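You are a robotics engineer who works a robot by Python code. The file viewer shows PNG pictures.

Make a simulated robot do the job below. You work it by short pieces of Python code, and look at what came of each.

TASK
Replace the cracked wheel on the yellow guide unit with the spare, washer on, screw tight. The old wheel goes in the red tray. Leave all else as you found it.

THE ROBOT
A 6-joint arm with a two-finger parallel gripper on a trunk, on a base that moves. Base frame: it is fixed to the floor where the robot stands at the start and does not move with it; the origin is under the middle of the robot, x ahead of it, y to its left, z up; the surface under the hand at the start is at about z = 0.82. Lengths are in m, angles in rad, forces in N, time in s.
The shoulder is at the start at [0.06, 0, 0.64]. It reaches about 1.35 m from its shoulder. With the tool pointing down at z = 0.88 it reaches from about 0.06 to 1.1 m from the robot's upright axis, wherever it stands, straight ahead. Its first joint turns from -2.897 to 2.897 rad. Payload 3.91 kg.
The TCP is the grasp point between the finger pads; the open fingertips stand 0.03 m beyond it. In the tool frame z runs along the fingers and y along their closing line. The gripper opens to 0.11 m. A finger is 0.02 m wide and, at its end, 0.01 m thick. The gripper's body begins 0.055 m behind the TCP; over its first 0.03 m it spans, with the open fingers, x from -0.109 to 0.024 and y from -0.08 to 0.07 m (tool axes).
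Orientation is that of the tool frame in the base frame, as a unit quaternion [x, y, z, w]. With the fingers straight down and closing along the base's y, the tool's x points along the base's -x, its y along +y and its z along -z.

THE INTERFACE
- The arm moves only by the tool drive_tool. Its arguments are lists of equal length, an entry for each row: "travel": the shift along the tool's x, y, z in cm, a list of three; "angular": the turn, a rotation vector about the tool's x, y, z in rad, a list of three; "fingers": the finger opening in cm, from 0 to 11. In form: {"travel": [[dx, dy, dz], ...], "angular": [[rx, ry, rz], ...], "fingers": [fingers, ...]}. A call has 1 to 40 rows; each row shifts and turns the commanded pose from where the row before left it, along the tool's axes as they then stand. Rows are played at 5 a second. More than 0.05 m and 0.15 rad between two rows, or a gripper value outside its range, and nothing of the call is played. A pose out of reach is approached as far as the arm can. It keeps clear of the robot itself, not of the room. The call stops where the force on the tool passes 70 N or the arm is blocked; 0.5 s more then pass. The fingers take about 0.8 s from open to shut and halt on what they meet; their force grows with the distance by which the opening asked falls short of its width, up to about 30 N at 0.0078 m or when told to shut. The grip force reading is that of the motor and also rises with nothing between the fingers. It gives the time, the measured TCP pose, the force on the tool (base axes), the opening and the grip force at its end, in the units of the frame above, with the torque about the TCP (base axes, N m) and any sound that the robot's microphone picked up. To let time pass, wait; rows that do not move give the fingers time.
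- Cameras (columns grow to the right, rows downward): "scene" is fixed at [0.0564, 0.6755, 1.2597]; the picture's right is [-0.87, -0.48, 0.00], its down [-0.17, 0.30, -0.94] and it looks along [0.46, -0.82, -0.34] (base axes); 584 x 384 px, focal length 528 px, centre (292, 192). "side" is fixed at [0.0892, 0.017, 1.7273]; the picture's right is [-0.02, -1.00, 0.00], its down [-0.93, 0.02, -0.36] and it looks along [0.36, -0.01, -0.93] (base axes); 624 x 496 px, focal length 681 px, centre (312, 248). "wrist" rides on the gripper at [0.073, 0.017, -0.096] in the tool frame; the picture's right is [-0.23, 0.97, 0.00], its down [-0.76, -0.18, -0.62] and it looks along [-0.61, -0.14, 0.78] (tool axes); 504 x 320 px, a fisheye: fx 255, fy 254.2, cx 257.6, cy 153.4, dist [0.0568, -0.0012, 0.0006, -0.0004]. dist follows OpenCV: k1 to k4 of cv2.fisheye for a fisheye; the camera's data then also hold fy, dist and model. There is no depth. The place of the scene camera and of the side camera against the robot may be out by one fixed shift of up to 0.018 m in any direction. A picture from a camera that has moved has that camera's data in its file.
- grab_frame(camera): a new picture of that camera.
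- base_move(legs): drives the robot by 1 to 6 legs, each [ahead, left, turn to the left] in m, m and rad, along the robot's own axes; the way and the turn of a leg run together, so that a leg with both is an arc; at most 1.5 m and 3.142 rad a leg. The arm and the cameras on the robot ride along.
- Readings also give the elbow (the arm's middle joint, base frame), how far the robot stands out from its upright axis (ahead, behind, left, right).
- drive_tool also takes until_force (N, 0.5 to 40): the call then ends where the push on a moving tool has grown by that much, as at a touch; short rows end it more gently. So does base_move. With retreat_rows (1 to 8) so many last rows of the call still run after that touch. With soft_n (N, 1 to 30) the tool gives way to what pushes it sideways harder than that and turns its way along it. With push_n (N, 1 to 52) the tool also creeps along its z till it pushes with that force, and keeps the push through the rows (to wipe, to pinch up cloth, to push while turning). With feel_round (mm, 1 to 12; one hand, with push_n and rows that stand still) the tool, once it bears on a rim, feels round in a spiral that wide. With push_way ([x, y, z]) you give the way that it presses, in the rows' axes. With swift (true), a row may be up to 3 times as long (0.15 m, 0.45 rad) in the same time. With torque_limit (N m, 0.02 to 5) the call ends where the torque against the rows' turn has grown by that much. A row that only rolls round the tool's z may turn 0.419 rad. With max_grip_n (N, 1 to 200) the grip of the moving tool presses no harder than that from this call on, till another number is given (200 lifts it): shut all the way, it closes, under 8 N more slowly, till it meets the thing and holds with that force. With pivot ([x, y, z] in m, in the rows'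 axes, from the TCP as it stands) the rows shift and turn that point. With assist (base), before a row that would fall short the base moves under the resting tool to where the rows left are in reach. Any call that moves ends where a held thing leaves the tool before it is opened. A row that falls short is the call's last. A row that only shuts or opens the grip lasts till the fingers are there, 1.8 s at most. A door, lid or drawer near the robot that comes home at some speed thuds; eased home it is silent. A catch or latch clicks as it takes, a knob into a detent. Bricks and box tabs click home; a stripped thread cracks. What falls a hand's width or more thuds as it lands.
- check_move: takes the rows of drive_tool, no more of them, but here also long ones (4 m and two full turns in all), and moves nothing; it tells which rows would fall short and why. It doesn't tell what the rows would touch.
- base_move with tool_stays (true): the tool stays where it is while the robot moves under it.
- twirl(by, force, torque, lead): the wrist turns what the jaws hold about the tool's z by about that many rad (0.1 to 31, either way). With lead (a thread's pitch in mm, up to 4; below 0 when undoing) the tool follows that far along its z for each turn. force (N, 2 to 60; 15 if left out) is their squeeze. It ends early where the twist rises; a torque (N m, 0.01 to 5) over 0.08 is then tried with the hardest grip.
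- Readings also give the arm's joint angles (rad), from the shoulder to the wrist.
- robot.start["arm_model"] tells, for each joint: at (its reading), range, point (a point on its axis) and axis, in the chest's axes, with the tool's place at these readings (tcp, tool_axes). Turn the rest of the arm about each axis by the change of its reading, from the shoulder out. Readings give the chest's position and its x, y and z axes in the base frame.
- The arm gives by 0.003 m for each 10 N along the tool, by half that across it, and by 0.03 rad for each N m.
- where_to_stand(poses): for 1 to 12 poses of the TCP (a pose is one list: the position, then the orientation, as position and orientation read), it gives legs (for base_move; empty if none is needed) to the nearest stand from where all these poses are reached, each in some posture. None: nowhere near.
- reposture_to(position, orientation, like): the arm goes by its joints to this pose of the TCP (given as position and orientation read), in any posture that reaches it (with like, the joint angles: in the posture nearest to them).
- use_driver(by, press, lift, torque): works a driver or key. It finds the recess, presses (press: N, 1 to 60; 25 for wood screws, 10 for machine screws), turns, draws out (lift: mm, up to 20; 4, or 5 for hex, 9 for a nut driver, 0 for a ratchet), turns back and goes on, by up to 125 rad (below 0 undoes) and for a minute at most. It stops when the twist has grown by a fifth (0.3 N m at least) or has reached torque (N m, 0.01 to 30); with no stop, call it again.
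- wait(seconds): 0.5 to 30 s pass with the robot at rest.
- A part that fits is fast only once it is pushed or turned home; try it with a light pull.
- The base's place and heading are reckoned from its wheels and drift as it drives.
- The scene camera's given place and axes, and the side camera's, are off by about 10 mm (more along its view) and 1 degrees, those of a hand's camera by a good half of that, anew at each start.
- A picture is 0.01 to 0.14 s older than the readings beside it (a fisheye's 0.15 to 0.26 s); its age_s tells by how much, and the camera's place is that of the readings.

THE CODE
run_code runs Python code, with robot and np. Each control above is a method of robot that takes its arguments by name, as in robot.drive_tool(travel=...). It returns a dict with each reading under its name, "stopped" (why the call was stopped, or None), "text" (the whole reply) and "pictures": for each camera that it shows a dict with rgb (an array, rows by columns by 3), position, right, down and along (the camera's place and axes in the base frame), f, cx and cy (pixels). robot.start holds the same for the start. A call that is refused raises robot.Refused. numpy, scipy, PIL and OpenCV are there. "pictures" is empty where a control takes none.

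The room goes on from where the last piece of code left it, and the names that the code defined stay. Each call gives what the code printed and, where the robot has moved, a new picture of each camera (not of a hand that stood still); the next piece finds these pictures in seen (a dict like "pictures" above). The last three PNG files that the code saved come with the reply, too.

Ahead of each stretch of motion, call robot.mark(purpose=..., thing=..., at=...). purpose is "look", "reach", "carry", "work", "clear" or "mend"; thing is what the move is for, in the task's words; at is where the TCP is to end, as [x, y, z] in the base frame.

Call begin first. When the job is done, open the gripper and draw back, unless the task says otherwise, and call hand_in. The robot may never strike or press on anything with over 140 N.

Request:
begin()

```text
The code runs in /workdir/runs/start0.
time_s: 0.0
position: [0.5818, 0.1332, 1.136]
orientation: [0.0, 1.0, 0.0, 0.0]
force: [-0.7, 0.3, 0.4]
torque: [-0.02, 0.02, -0.05]
finger_gap: 0.1104
grip_force: 0.0
joint angles: [-0.251, -0.084, 0.0, 1.541, 0.0, 1.682, 0.251]
elbow: [0.0548, 0.0001, 1.2303]
robot x, y, heading: [0.0026, -0.0005, -0.002]
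stands out: [0.695, 0.305, 0.305, 0.305]
chest position: [0.0626, 0.0011, 0.638]
chest axes: [[1.0, 0.0, -0.0025], [0.0, 1.0, -0.0004], [0.0025, 0.0004, 1.0]]
at 0 s; pictures: scene, wrist, side
```

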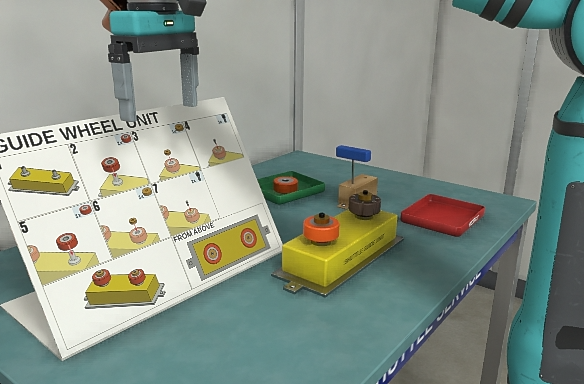

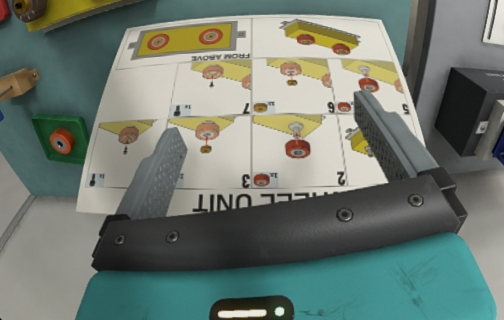

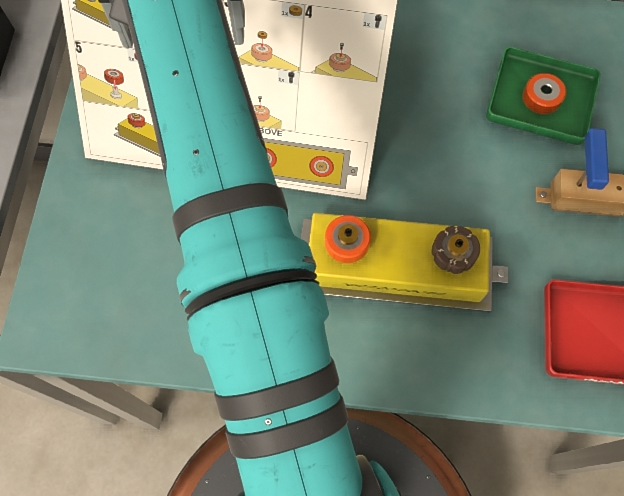

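```python
from PIL import Image
import cv2, json
print(robot.start.keys())
print(robot.start['text'])
print(robot.start['arm_model'])
for k,p in robot.start['pictures'].items():
    print(k,{a:b for a,b in p.items() if a!='rgb'})
def crop(p,box,s,name):
    im=Image.fromarray(p['rgb']).crop(box)
    im=im.resize((im.width*s,im.height*s),Image.BICUBIC); im.save(name)
P=robot.start['pictures']
crop(P['scene'],(240,120,500,310),5,'a.png')
crop(P['side'],(290,30,624,390),4,'b.png')
crop(P['scene'],(0,90,290,370),4,'c.png')
```

```text
dict_keys(['stopped', 'text', 'time_s', 'position', 'orientation', 'force', 'torque', 'finger_gap', 'grip_force', 'joint angles', 'elbow', 'robot x, y, heading', 'stands out', 'chest position', 'chest axes', 'pictures', 'arm_model'])
time_s: 0.0
position: [0.5818, 0.1332, 1.136]
orientation: [0.0, 1.0, 0.0, 0.0]
force: [-0.7, 0.3, 0.4]
torque: [-0.02, 0.02, -0.05]
finger_gap: 0.1104
grip_force: 0.0
joint angles: [-0.251, -0.084, 0.0, 1.541, 0.0, 1.682, 0.251]
elbow: [0.0548, 0.0001, 1.2303]
robot x, y, heading: [0.0026, -0.0005, -0.002]
stands out: [0.695, 0.305, 0.305, 0.305]
chest position: [0.0626, 0.0011, 0.638]
chest axes: [[1.0, 0.0, -0.0025], [0.0, 1.0, -0.0004], [0.0025, 0.0004, 1.0]]
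{'at': [-0.25115, -0.08325, 0.0, 1.54078, -0.00052, 1.68215, 0.2515], 'range': [[-2.86234, 2.86234], [-1.46608, 2.05949], [0.0, 0.0], [0.03491, 2.56563], [-2.86234, 2.86234], [-2.00713, 2.00713], [-3.00197, 3.00197]], 'point': [[-0.0012, -0.0002, -0.1493], [-0.0016, -0.0003, 0.0007], [-0.0164, -0.004, 0.1779], [-0.0063, -0.0013, 0.5953], [0.157, 0.0406, 0.6614], [0.515, 0.1324, 0.7044], [0.5153, 0.1325, 0.6344]], 'axis': [[0.0025, 0.0004, -1.0], [-0.2485, 0.9686, -0.0002], [0.0, 0.0, 0.0], [-0.2485, 0.9686, -0.0002], [0.9621, 0.2468, 0.1156], [-0.2484, 0.9687, -0.0007], [0.0045, 0.0004, -1.0]], 'slides': [False, False, False, False, False, False, False], 'tcp': [0.5159, 0.1325, 0.4994], 'tool_axes': [[-1.0, 0.0005, -0.0045], [0.0005, 1.0, 0.0004], [0.0045, 0.0004, -1.0]]}
scene {'position': array([0.0564, 0.6755, 1.2597]), 'right': array([-0.8746, -0.4849,  0.    ]), 'down': array([-0.166 ,  0.2995, -0.9396]), 'along': array([ 0.4556, -0.8217, -0.3424]), 'f': 527.5, 'cx': 292.0, 'cy': 192.0, 'age_s': 0.052}
wrist {'position': array([0.5087, 0.1516, 1.2302]), 'right': array([ 2.291e-01,  9.734e-01, -7.000e-04]), 'down': array([ 0.7618, -0.1788,  0.6227]), 'along': array([ 0.6061, -0.1432, -0.7825]), 'f': 255.0, 'cx': 257.6, 'cy': 153.4, 'fy': 254.2, 'dist': array([ 0.0568, -0.0012,  0.0006, -0.0004]), 'model': 'fisheye', 'age_s': 0.188}
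side {'position': array([0.0892, 0.017 , 1.7273]), 'right': array([-0.023 , -0.9997,  0.    ]), 'down': array([-0.9337,  0.0214, -0.3575]), 'along': array([ 0.3574, -0.0082, -0.9339]), 'f': 681.4, 'cx': 312.0, 'cy': 248.0, 'age_s': 0.031}
at 0 s; pictures: a.png, b.png, c.png
```

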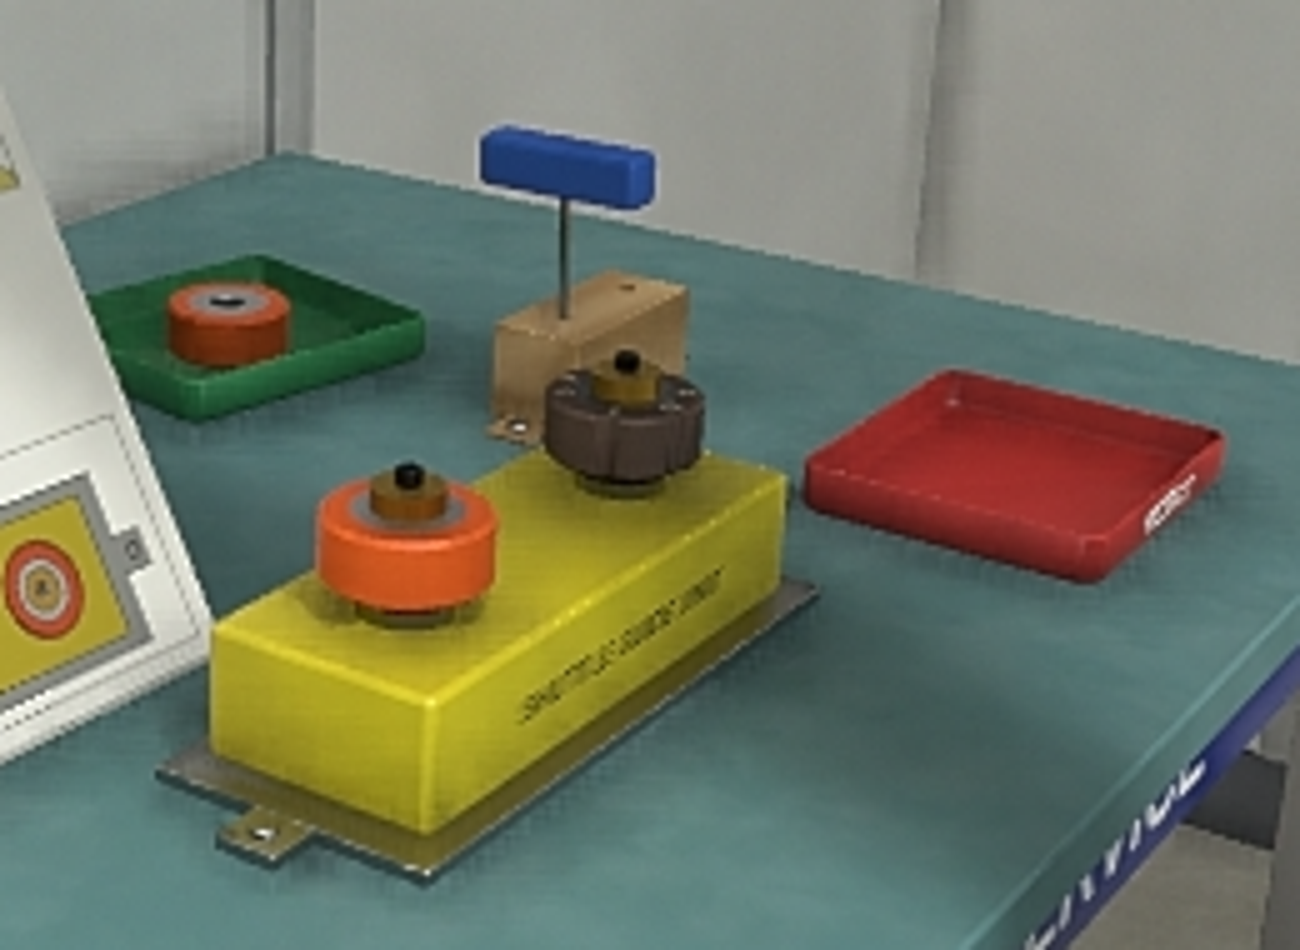

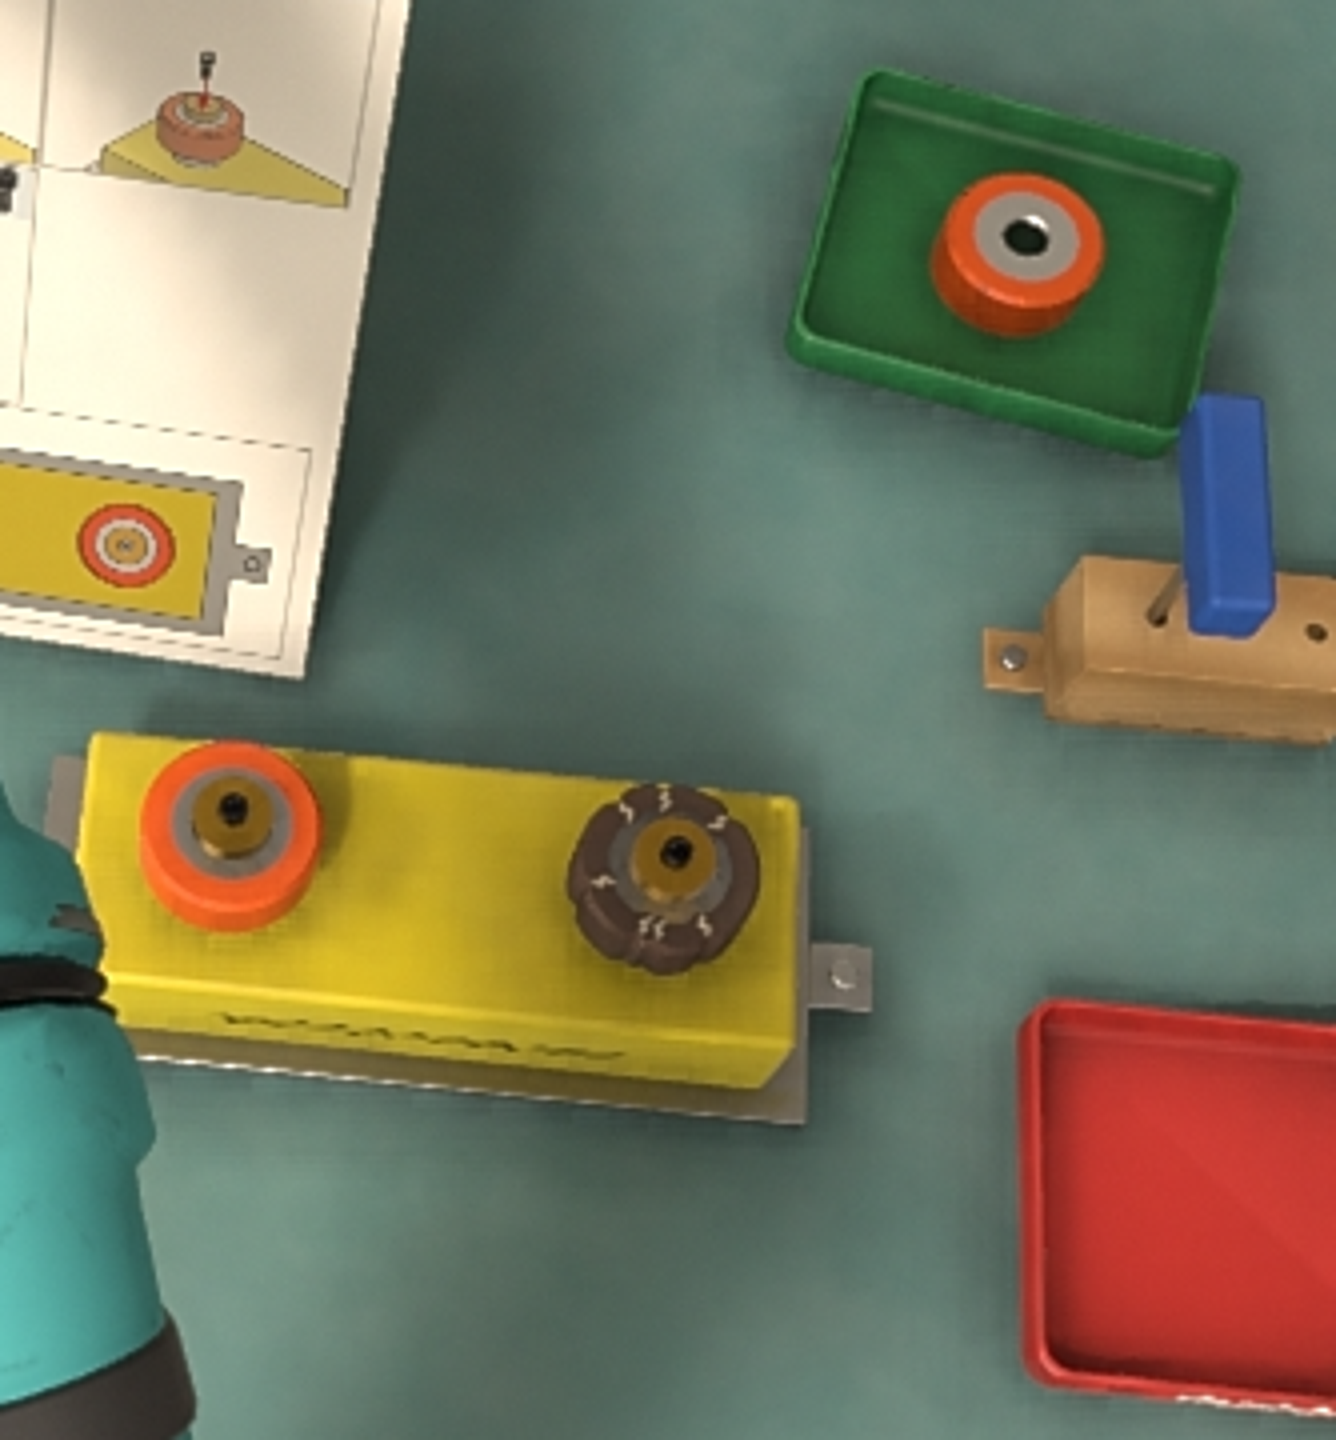

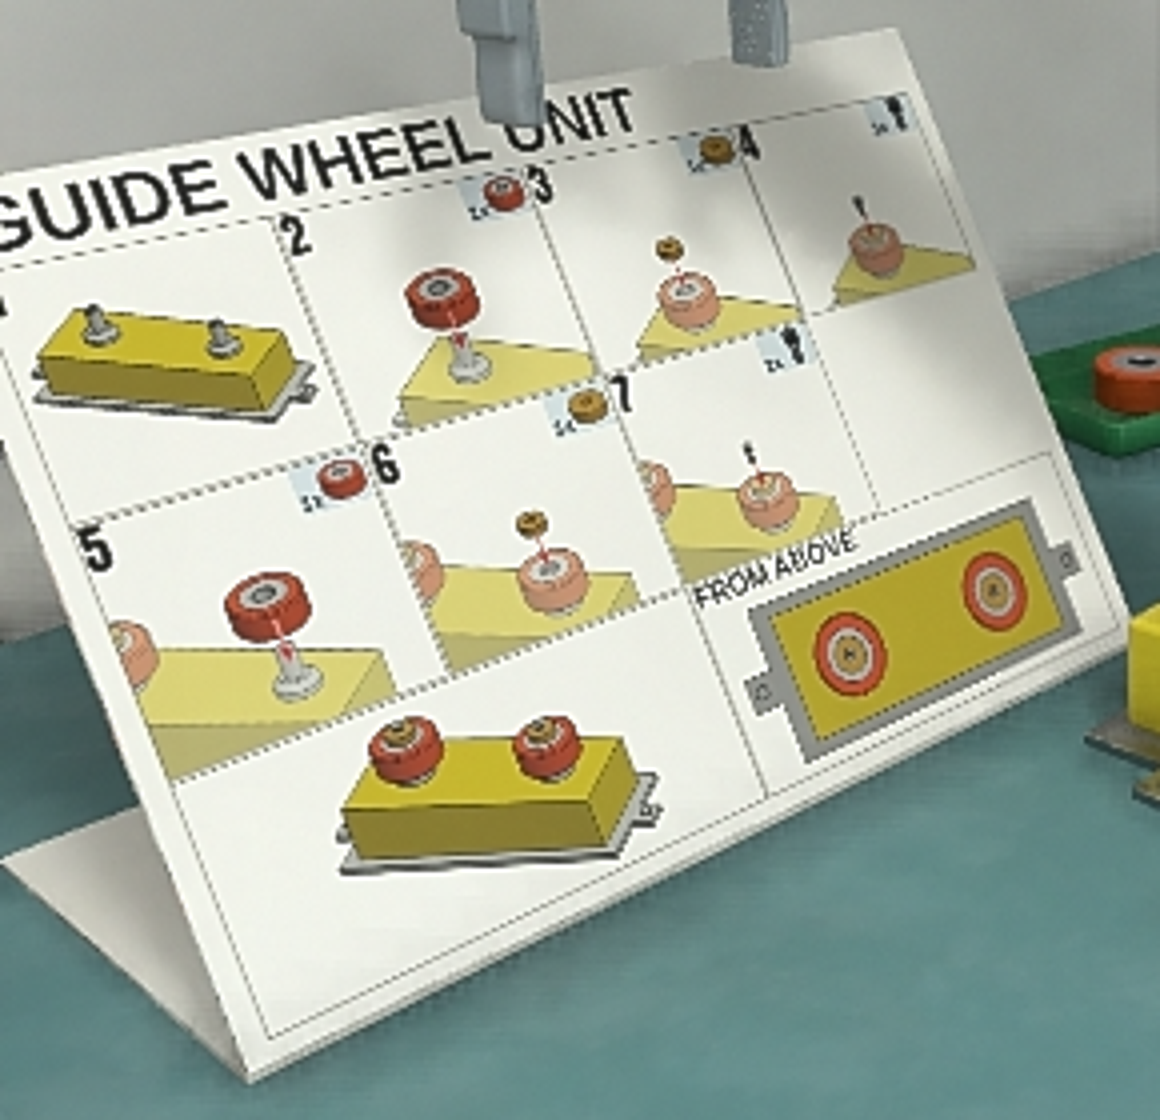

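```python
from scipy.spatial.transform import Rotation as Rot
from PIL import ImageDraw
def ray(p,u,v):
    if p.get('model')=='fisheye':
        K=np.array([[p['f'],0,p['cx']],[0,p['fy'],p['cy']],[0,0,1.]])
        xy=cv2.fisheye.undistortPoints(np.array([[[u,v]]],float),K,np.array(p['dist'],float))[0,0]
    else:
        xy=((u-p['cx'])/p['f'],(v-p['cy'])/p['f'])
    d=p['right']*xy[0]+p['down']*xy[1]+p['along']
    return np.array(p['position'],float),d/np.linalg.norm(d)
def proj(p,X):
    X=np.atleast_2d(np.array(X,float))-p['position']
    c=np.stack([X@p['right'],X@p['down'],X@p['along']],1)
    if p.get('model')=='fisheye':
        r=np.hypot(c[:,0],c[:,1]); th=np.arctan2(r,c[:,2]); k=p['dist']
        td=th*(1+k[0]*th**2+k[1]*th**4+k[2]*th**6+k[3]*th**8)
        o=np.stack([p['cx']+p['f']*td*c[:,0]/r,p['cy']+p['fy']*td*c[:,1]/r],1)
    else:
        o=np.stack([p['cx']+p['f']*c[:,0]/c[:,2],p['cy']+p['f']*c[:,1]/c[:,2]],1)
    return o
def tri(obs):
    A=np.zeros((3,3));b=np.zeros(3);R=[]
    for p,u,v in obs:
        o,d=ray(p,u,v);M=np.eye(3)-np.outer(d,d);A+=M;b+=M@o;R.append((o,M))
    X=np.linalg.solve(A,b)
    return X,[round(float(np.linalg.norm(M@(X-o))),4) for o,M in R]
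def onz(p,u,v,z):
    o,d=ray(p,u,v);return o+d*(z-o[2])/d[2]
def zoom(p,box,s,name,grid=10,pts=None,gain=1):
    a=p['rgb'] if isinstance(p,dict) else p
    if gain!=1: a=(255*(a/255.)**(1/gain)).astype(np.uint8)
    im=Image.fromarray(a).crop(box)
    im=im.resize((im.width*s,im.height*s),Image.BICUBIC)
    d=ImageDraw.Draw(im)
    if grid:
        for x in range((box[0]//grid+1)*grid,box[2],grid):
            X=(x-box[0]+.5)*s; d.line([(X,0),(X,8)],fill=(255,255,0)); d.text((X+2,8),str(x),fill=(255,255,0))
        for y in range((box[1]//grid+1)*grid,box[3],grid):
            Y=(y-box[1]+.5)*s; d.line([(0,Y),(8,Y)],fill=(255,255,0)); d.text((10,Y-4),str(y),fill=(255,255,0))
    if pts is not None:
        for u,v in pts:
            X=(u-box[0]+.5)*s;Y=(v-box[1]+.5)*s
            d.ellipse([X-1,Y-1,X+1,Y+1],fill=(0,255,255))
    im.save(name)
np.set_printoptions(precision=4,suppress=True)
S=P['scene'];D=P['side'];W=P['wrist']
def a2(x,y): return (240+x/5-.5,120+y/5-.5)
def b2(x,y): return (290+x/4-.5,30+y/4-.5)
for n,a,b in [('screw old',(627,357),(677,850)),('screw good',(408,470),(233,806)),('spare top',(228,299),(1026,236)),('key hole',(565,318),(1158,620)),('hole2',(627,287),(1317,632)),('tab',(518,427),(1013,657)),('handle top',(568,139),(1232,497)),('ycorner',(785,475),(795,1043)),('ycorner2',(213,628),(95,737)),('redc',(808,462),(1040,1003)),('redc2',(1095,542),(1045,1378))]:
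    print(n,*tri([(S,*a2(*a)),(D,*b2(*b))]))
zoom(W,(0,0,160,200),6,'a.png')
zoom(S,(325,135,395,230),12,'b.png')
zoom(D,(420,215,500,285),14,'c.png')
```

```text
screw old [ 0.3861 -0.1746  0.9363] [0.0093, 0.0093]
screw good [ 0.4056 -0.0371  0.937 ] [0.0076, 0.0076]
spare top [ 0.6523 -0.3456  0.8661] [0.0109, 0.0109]
key hole [ 0.4886 -0.3632  0.8778] [0.0106, 0.0106]
hole2 [ 0.4814 -0.4169  0.8783] [0.0116, 0.0116]
tab [ 0.4944 -0.327   0.8369] [0.0109, 0.0109]
handle top [ 0.4886 -0.3557  0.963 ] [0.0117, 0.0117]
ycorner [ 0.3382 -0.2185  0.8834] [0.0098, 0.0098]
ycorner2 [0.4535 0.0049 0.8866] [0.0065, 0.0065]
redc [ 0.3586 -0.3114  0.852 ] [0.0112, 0.0112]
redc2 [ 0.2362 -0.2957  0.8469] [0.0085, 0.0085]
at 0 s; pictures: a.png, b.png, c.png
```

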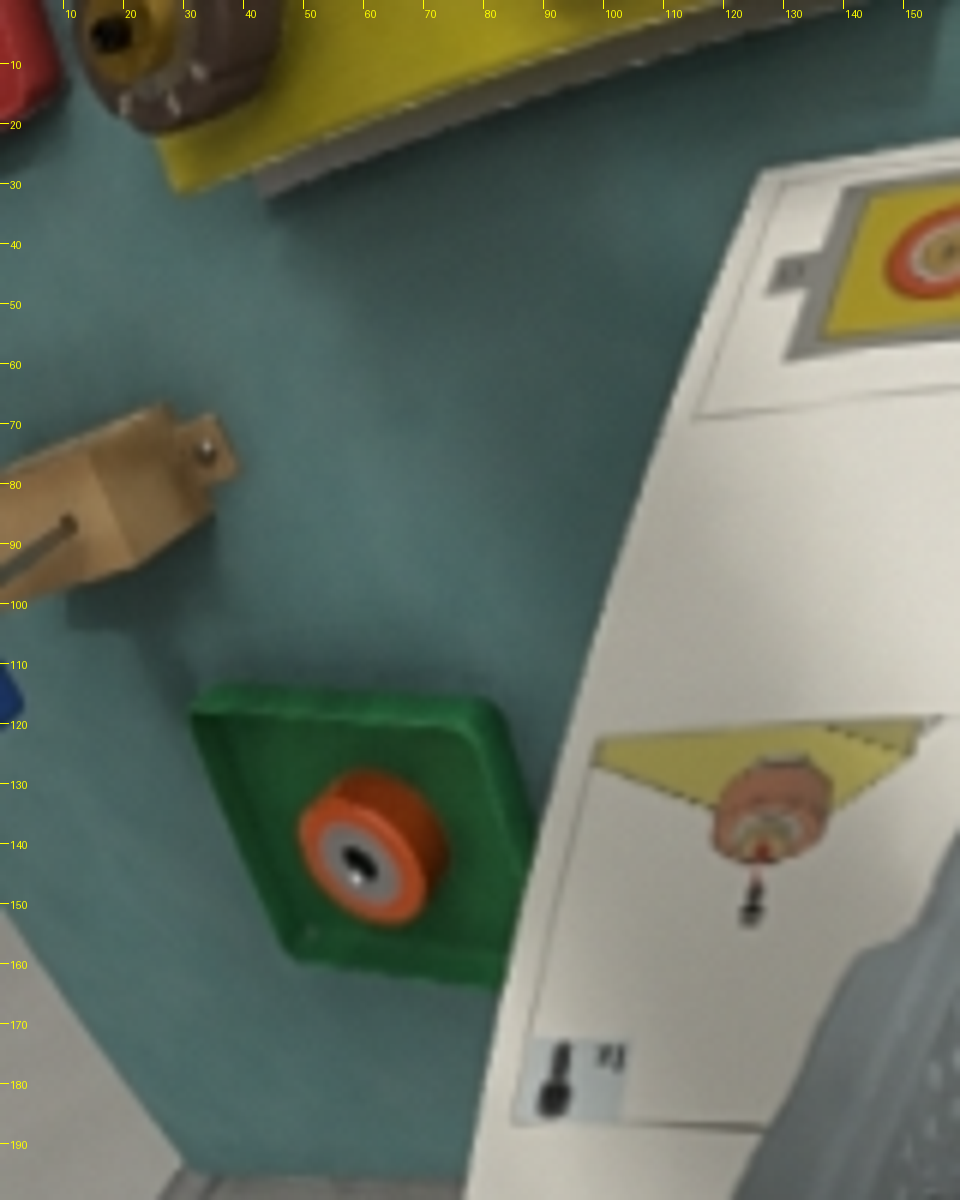

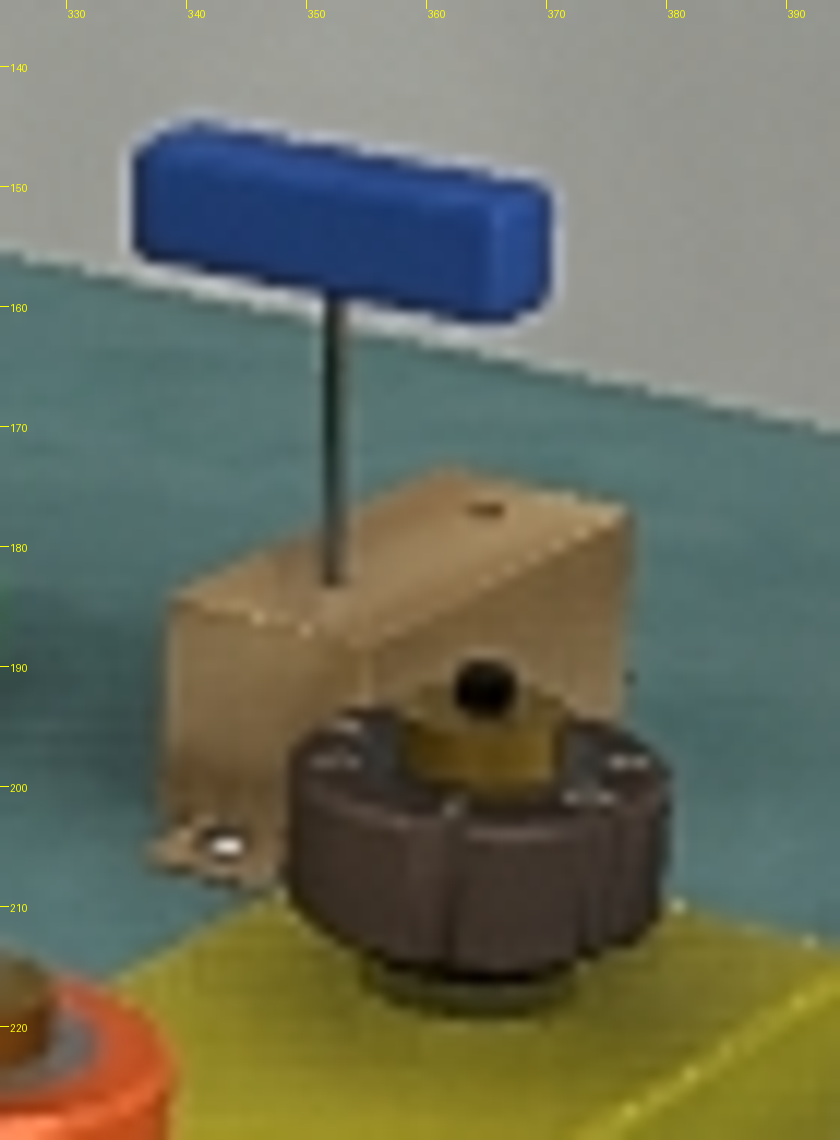

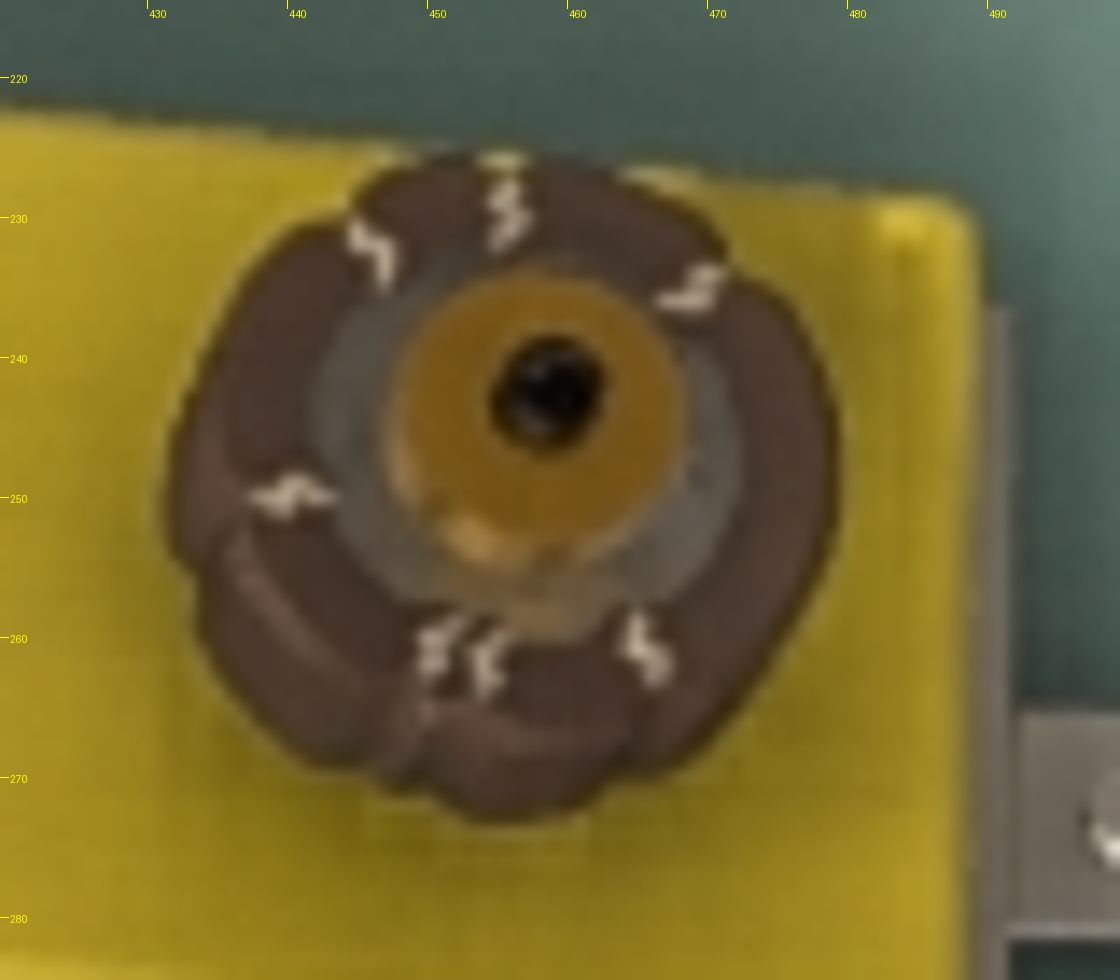

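```python
from scipy.optimize import least_squares
FR={}  # frames: name -> (kind, pic, toolR, toolpos)
def addframe(name,kind,pic,r):
    FR[name]=(kind,pic,Rot.from_quat(r['orientation']).as_matrix(),np.array(r['position']))
addframe('S0','scene',S,robot.start);addframe('D0','side',D,robot.start);addframe('W0','wrist',W,robot.start)
OBS=[]
def ob(f,n,u,v,s=0.6): OBS.append((f,n,u,v,s))
for n,a,b in [('screw',(627,354),(677,850)),('screwg',(408,468),(233,806)),('spare',(228,299),(1026,236)),('hole1',(565,318),(1158,620)),('hole2',(627,287),(1317,632)),('tab',(518,427),(1013,657))]:
    ob('S0',n,*a2(*a));ob('D0',n,*b2(*b))
for n,a,b in [('htop',(568,139),(1232,497)),('yc1',(785,475),(795,1043)),('yc2',(213,628),(95,737)),('redc',(808,462),(1040,1003)),('redc2',(1095,542),(1045,1378))]:
    ob('S0',n,*a2(*a),1.2);ob('D0',n,*b2(*b),1.2)
def w2(x,y): return (x/6-.5,y/6-.5)
ob('W0','screw',*w2(105,35),1);ob('W0','spare',*w2(358,865));ob('W0','hole1',*w2(68,524));ob('W0','tab',*w2(205,454))
ob('W0','boardBR',*w2(762,171));ob('D0','boardBR',*b2(303,679))
ob('W0','boardTR',76.5,211,1);ob('S0','boardTR',223.5,96.5,1)
ob('W0','boardBL',382,19,1);ob('S0','boardBL',62,359,1);ob('D0','boardBL',85,158,1)
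def corrected(fr,c):
    kind,p,Rt,pt=fr
    q=dict(p)
    if kind=='wrist':
        dR=Rot.from_rotvec(Rt@c['wrist'][3:]).as_matrix(); dt=Rt@c['wrist'][:3]
    else:
        dR=Rot.from_rotvec(c[kind][3:]).as_matrix(); dt=c[kind][:3]
    q['position']=p['position']+dt
    for k in('right','down','along'): q[k]=dR@p[k]
    return q
CAL={k:np.zeros(6) for k in('scene','side','wrist')}
PTS={}
EXTRA=[lambda P,c:[(P['tab'][2]-0.825)/0.005]]
def bundle(verbose=True):
    global CAL,PTS
    names=sorted({o[1] for o in OBS})
    for n in names:
        if n not in PTS: PTS[n]=tri([(corrected(FR[f],CAL),u,v) for f,m,u,v,s in OBS if m==n])[0]
    x0=np.concatenate([CAL['scene'],CAL['side'],CAL['wrist']]+[PTS[n] for n in names])
    def un(x): return {'scene':x[:6],'side':x[6:12],'wrist':x[12:18]},{n:x[18+3*i:21+3*i] for i,n in enumerate(names)}
    def res(x):
        c,Pp=un(x);C={f:corrected(FR[f],c) for f in {o[0] for o in OBS}};r=[]
        for f,n,u,v,s in OBS: r+=list((proj(C[f],Pp[n])[0]-(u,v))/s)
        for k in('scene','side'): r+=list(c[k][:3]/0.012)+list(c[k][3:]/0.014)
        r+=list(c['wrist'][:3]/0.004)+list(c['wrist'][3:]/0.008)
        for e in EXTRA: r+=list(e(Pp,c))
        return np.array(r)
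    s=least_squares(res,x0,x_scale=0.01,loss='soft_l1',f_scale=2)
    CAL,Pp=un(s.x);PTS.update(Pp)
    sd=np.sqrt(np.diag(np.linalg.pinv(s.jac.T@s.jac)))
    if verbose:
        for i,k in enumerate(CAL): print(k,CAL[k],sd[6*i:6*i+6])
        for i,n in enumerate(names): print(n,PTS[n],sd[18+3*i:21+3*i])
        r=res(s.x)
        print('cost',s.cost,[(o[0],o[1],np.round(r[2*i:2*i+2]*o[4],1)) for i,o in enumerate(OBS) if np.hypot(*r[2*i:2*i+2])>1.5])
bundle()
Dc=corrected(FR['D0'],CAL)
z=PTS['htop'][2]
cs=[onz(Dc,*b2(*q),z) for q in[(1197,398),(1262,398),(1275,600),(1205,600)]]
print(np.array(cs))
```

```text
scene [ 0.0154  0.0026 -0.0122 -0.0051  0.0032  0.0124] [0.0079 0.0077 0.0079 0.0072 0.0078 0.0069]
side [ 0.0085 -0.0075 -0.0077  0.0043 -0.002  -0.009 ] [0.0077 0.0078 0.0088 0.0079 0.0077 0.0069]
wrist [ 0.0024  0.0005 -0.0059  0.0047  0.0012 -0.0008] [0.0041 0.0038 0.0041 0.0064 0.0069 0.0064]
boardBL [0.6002 0.337  0.8188] [0.0055 0.005  0.0065]
boardBR [ 0.5168 -0.0774  0.8212] [0.0053 0.0061 0.0057]
boardTR [ 0.6614 -0.1026  1.0828] [0.0068 0.0085 0.0052]
hole1 [ 0.5111 -0.3734  0.8609] [0.0061 0.0087 0.0052]
hole2 [ 0.5038 -0.4274  0.862 ] [0.0064 0.0093 0.0056]
htop [ 0.512  -0.3663  0.9467] [0.0063 0.0086 0.0056]
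redc [ 0.3787 -0.3189  0.8376] [0.006  0.0084 0.0061]
redc2 [ 0.2536 -0.3014  0.8348] [0.0061 0.0083 0.0063]
screw [ 0.4067 -0.1816  0.9217] [0.0052 0.0066 0.0046]
screwg [ 0.4264 -0.0428  0.9214] [0.0049 0.0056 0.0048]
spare [ 0.6792 -0.3579  0.8461] [0.0069 0.0088 0.0055]
tab [ 0.517  -0.3363  0.8203] [0.006  0.0084 0.0051]
yc1 [ 0.3579 -0.2253  0.8689] [0.0057 0.0074 0.0057]
yc2 [ 0.4753 -0.0005  0.869 ] [0.0053 0.0056 0.0055]
cost 6.272860618701957 []
[[ 0.5488 -0.3616  0.9467]
 [ 0.5481 -0.3826  0.9467]
 [ 0.4752 -0.3731  0.9467]
 [ 0.4759 -0.3511  0.9467]]
at 0 s; pictures: none, as the robot has not moved
```

```python
from scipy.spatial.transform import Slerp
from scipy.ndimage import gaussian_filter1d
R0=Rot.from_quat([0,1,0,0])
def RY(deg): return Rot.from_euler('z',deg,degrees=True)*R0
last=robot.start
CMD={'p':np.array(last['position'],float),'R':Rot.from_quat(last['orientation']),'f':11.0}
def show(r):
    print({k:r[k] for k in('stopped','time_s','position','orientation','force','torque','finger_gap','grip_force')}, 'j7',r['joint angles'][-1])
def plan(wps,R=None,f=None,v=0.2,w=0.6,rnd=0.015,fwin=(0,1),rwin=(0,1),minrows=2):
    p0,Ra,f0=CMD['p'],CMD['R'],CMD['f']
    R=Ra if R is None else R; f=f0 if f is None else f
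    pts=np.vstack([p0]+[np.array(q,float) for q in wps])
    seg=np.linalg.norm(np.diff(pts,axis=0),axis=1);s=np.r_[0,np.cumsum(seg)];L=s[-1]
    ss=np.linspace(0,max(L,1e-9),600)
    path=np.stack([np.interp(ss,s,pts[:,i]) for i in range(3)],1)
    if len(wps)>1 and rnd>0:
        ext=np.vstack([2*path[0]-path[:0:-1],path,2*path[-1]-path[-2::-1]])
        path=gaussian_filter1d(ext,min(rnd/(L/599),140),axis=0)[599:1199]
    ang=(Ra.inv()*R).magnitude()
    n=int(max(minrows,np.ceil(1.5*L/v*5),np.ceil(1.5*ang/w*5/(rwin[1]-rwin[0]))))
    t=np.arange(1,n+1)/n;u=3*t**2-2*t**3
    sl=Slerp([0,1],Rot.concatenate([Ra,R]))
    T=[];A=[];F=[];pp=p0;Rp=Ra
    for ti,ui in zip(t,u):
        p=np.array([np.interp(ui*599,np.arange(600),path[:,i]) for i in range(3)])
        tr=np.clip((ti-rwin[0])/(rwin[1]-rwin[0]),0,1)
        Rn=sl(float(np.clip(3*tr**2-2*tr**3,0,1)))
        T.append((Rp.inv().apply(p-pp)*100).tolist());A.append((Rp.inv()*Rn).as_rotvec().tolist())
        F.append(float(f0+(f-f0)*np.clip((ui-fwin[0])/(fwin[1]-fwin[0]),0,1)))
        pp=p;Rp=Rn
    return dict(travel=T,angular=A,fingers=F),(pp,Rp,f)
def sync(r=None):
    r=r or last
    CMD['p']=np.array(r['position'],float);CMD['R']=Rot.from_quat(r['orientation'])
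def go(wps,R=None,f=None,kw={},**k):
    global last
    rows,(p,Rn,fn)=plan(wps,R,f,**k)
    last=robot.drive_tool(**rows,**kw)
    CMD.update(p=p,R=Rn,f=fn)
    show(last)
    print(' rows',len(rows['fingers']),'err mm',(np.array(last['position'])-p)*1000,'ang err',(Rot.from_quat(last['orientation'])*Rn.inv()).as_rotvec())
    if last['stopped']: sync()
    return last
def keep(name,r=None):
    r=r or last
    for k,c in(('wrist','W'),('scene','S'),('side','D')):
        g=robot.grab_frame(camera=k)
        addframe(c+name,k,g['pictures'][k],g if 'position' in g else r)
robot.mark(purpose='reach',thing='hex key',at=[0.511,-0.37,0.936])
go([(0.50,-0.22,1.09)],R=RY(-8),f=7.0)
keep('1')
print(last['text'])
zoom(FR['W1'][1],(0,0,504,320),3,'a.png',grid=20)
```

```text
{'stopped': None, 'time_s': 4.0, 'position': [0.4989, -0.219, 1.0899], 'orientation': [0.068, 0.998, -0.001, 0.0], 'force': [0.1, -0.2, 0.0], 'torque': [0.0, 0.02, -0.02], 'finger_gap': 0.0708, 'grip_force': 0.1} j7 -0.328
 rows 14 err mm [-1.1  1.  -0.1] ang err [-0.002   0.0001  0.0036]
time_s: 4.0
position: [0.4989, -0.219, 1.0899]
orientation: [0.068, 0.998, -0.001, 0.0]
force: [0.1, -0.2, 0.0]
torque: [0.0, 0.02, -0.02]
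finger_gap: 0.0708
grip_force: 0.1
joint angles: [0.464, -0.175, 0.0, 1.71, -0.002, 1.604, -0.328]
elbow: [0.0081, 0.023, 1.2326]
joints allow a turn about the tool's z of: [3.316, -2.618]
robot x, y, heading: [0.0026, -0.0005, -0.002]
stands out: [0.61, 0.305, 0.305, 0.325]
chest position: [0.0609, -0.0002, 0.6393]
chest axes: [[1.0, 0.0, -0.002], [0.0, 1.0, 0.0005], [0.002, -0.0005, 1.0]]
at 4 s; pictures: scene, wrist, side, a.png
```

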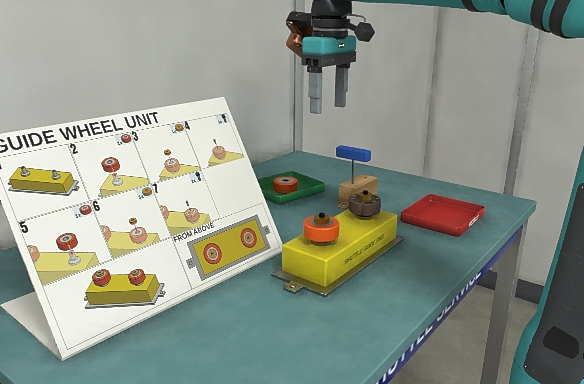

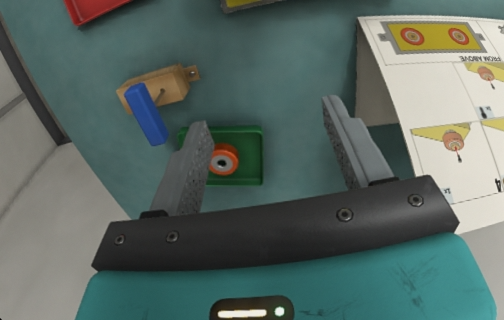

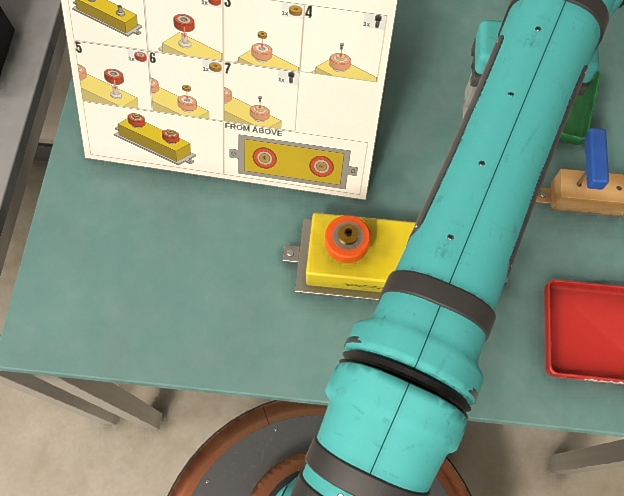

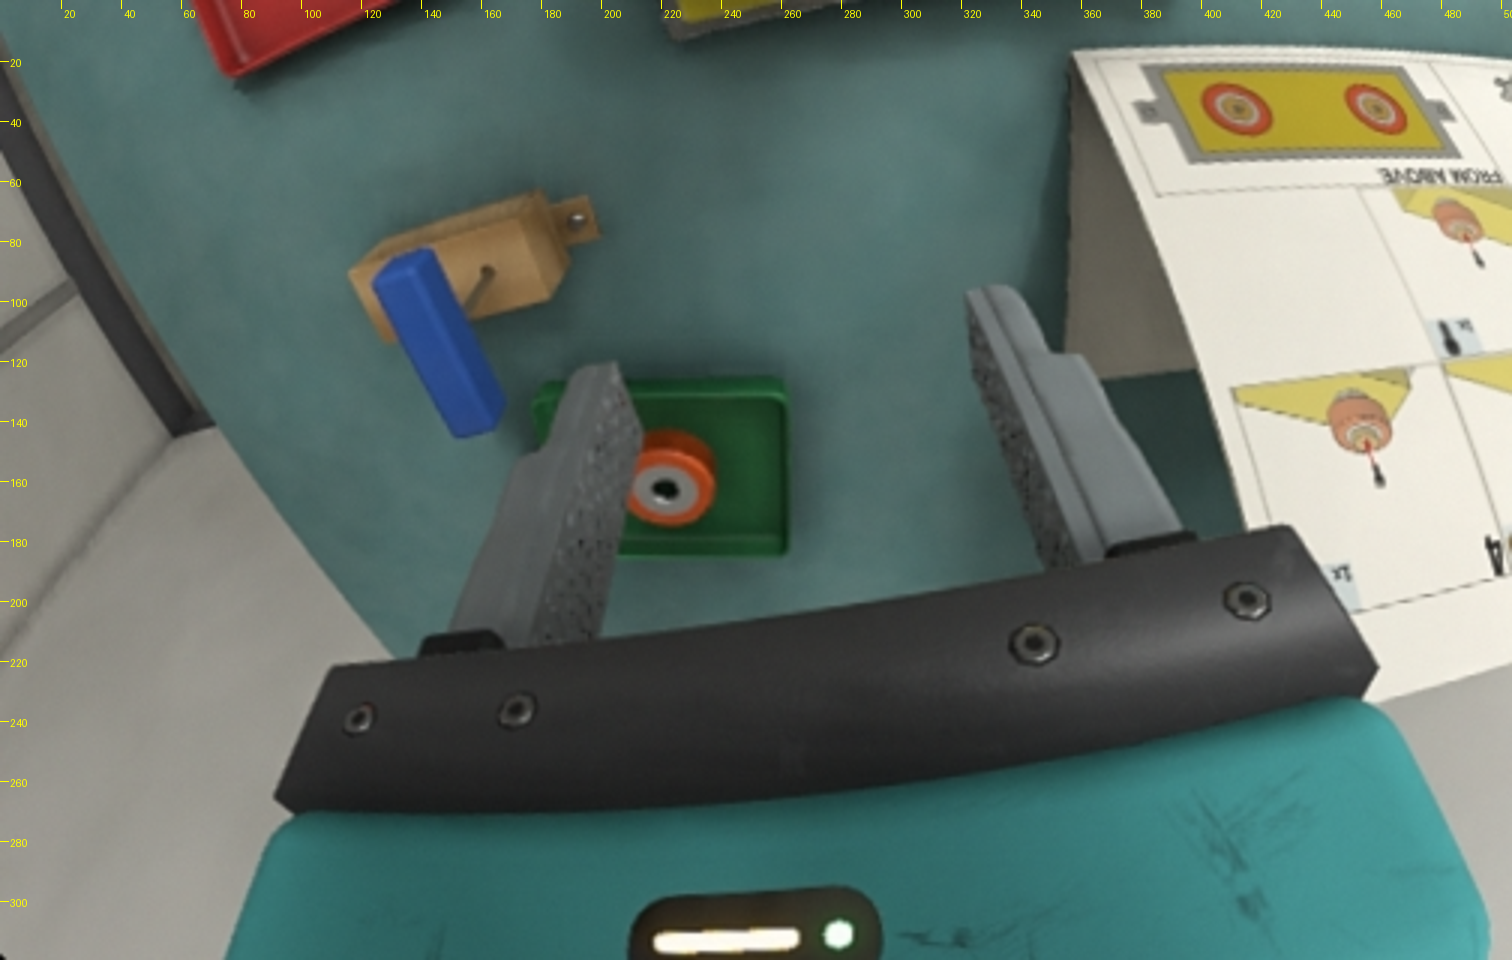

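```python
def camtool(f):
    k,p,Rt,pt=FR[f]
    return Rt.T@(p['position']-pt), Rt.T@np.stack([p['right'],p['down'],p['along']],1)
for f in('W0','W1'): print(*camtool(f))
p=FR['W1'][1]
print(CMD['R'].inv().apply(p['position']-CMD['p']), CMD['R'].inv().apply([p['right'],p['down'],p['along']]).T)
print(p['position'],last['pictures']['wrist']['position'])
g=robot.grab_frame(camera='wrist');print(g.keys(),g['text'])
zoom(p,(105,50,245,190),8,'a.png')
zoom(p,(300,5,400,135),9,'b.png')
im=np.hstack([W['rgb'][110:180,145:205],W['rgb'][75:145,335:395]])
zoom(im,(0,0,120,70),11,'c.png')
```

```text
[ 0.0731  0.0184 -0.0942] [[-0.2291 -0.7618 -0.6061]
 [ 0.9734 -0.1788 -0.1432]
 [ 0.0007 -0.6227  0.7825]]
[ 0.0726  0.0154 -0.0955] [[-0.2278 -0.7629 -0.6048]
 [ 0.9736 -0.1782 -0.1419]
 [ 0.0005 -0.6213  0.7837]]
[ 0.0739  0.0162 -0.0954] [[-0.2244 -0.7635 -0.6055]
 [ 0.9744 -0.1742 -0.1413]
 [ 0.0024 -0.6218  0.7833]]
Traceback (most recent call last):
  File "code5", line 8, in <module>
    print(p['position'],last['pictures']['wrist']['position'])
                        ~~~~~~~~~~~~~~~~^^^^^^^^^
KeyError: 'wrist'
at 4 s; pictures: none, as the robot has not moved
```

```python
g=robot.grab_frame(camera='wrist');print(g.keys(),g['text'],g['pictures']['wrist']['position'],p['position'],seen['wrist']['position'])
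zoom(p,(105,50,245,190),8,'a.png')
zoom(p,(300,5,400,135),9,'b.png')
im=np.hstack([W['rgb'][110:180,145:205],W['rgb'][75:145,335:395]])
zoom(im,(0,0,120,70),11,'c.png')
```

```text
dict_keys(['stopped', 'text', 'taken', 'pictures']) taken [ 0.4291 -0.1937  1.1854] [ 0.4291 -0.1937  1.1854] [ 0.4291 -0.1937  1.1854]
at 4 s; pictures: a.png, b.png, c.png
```

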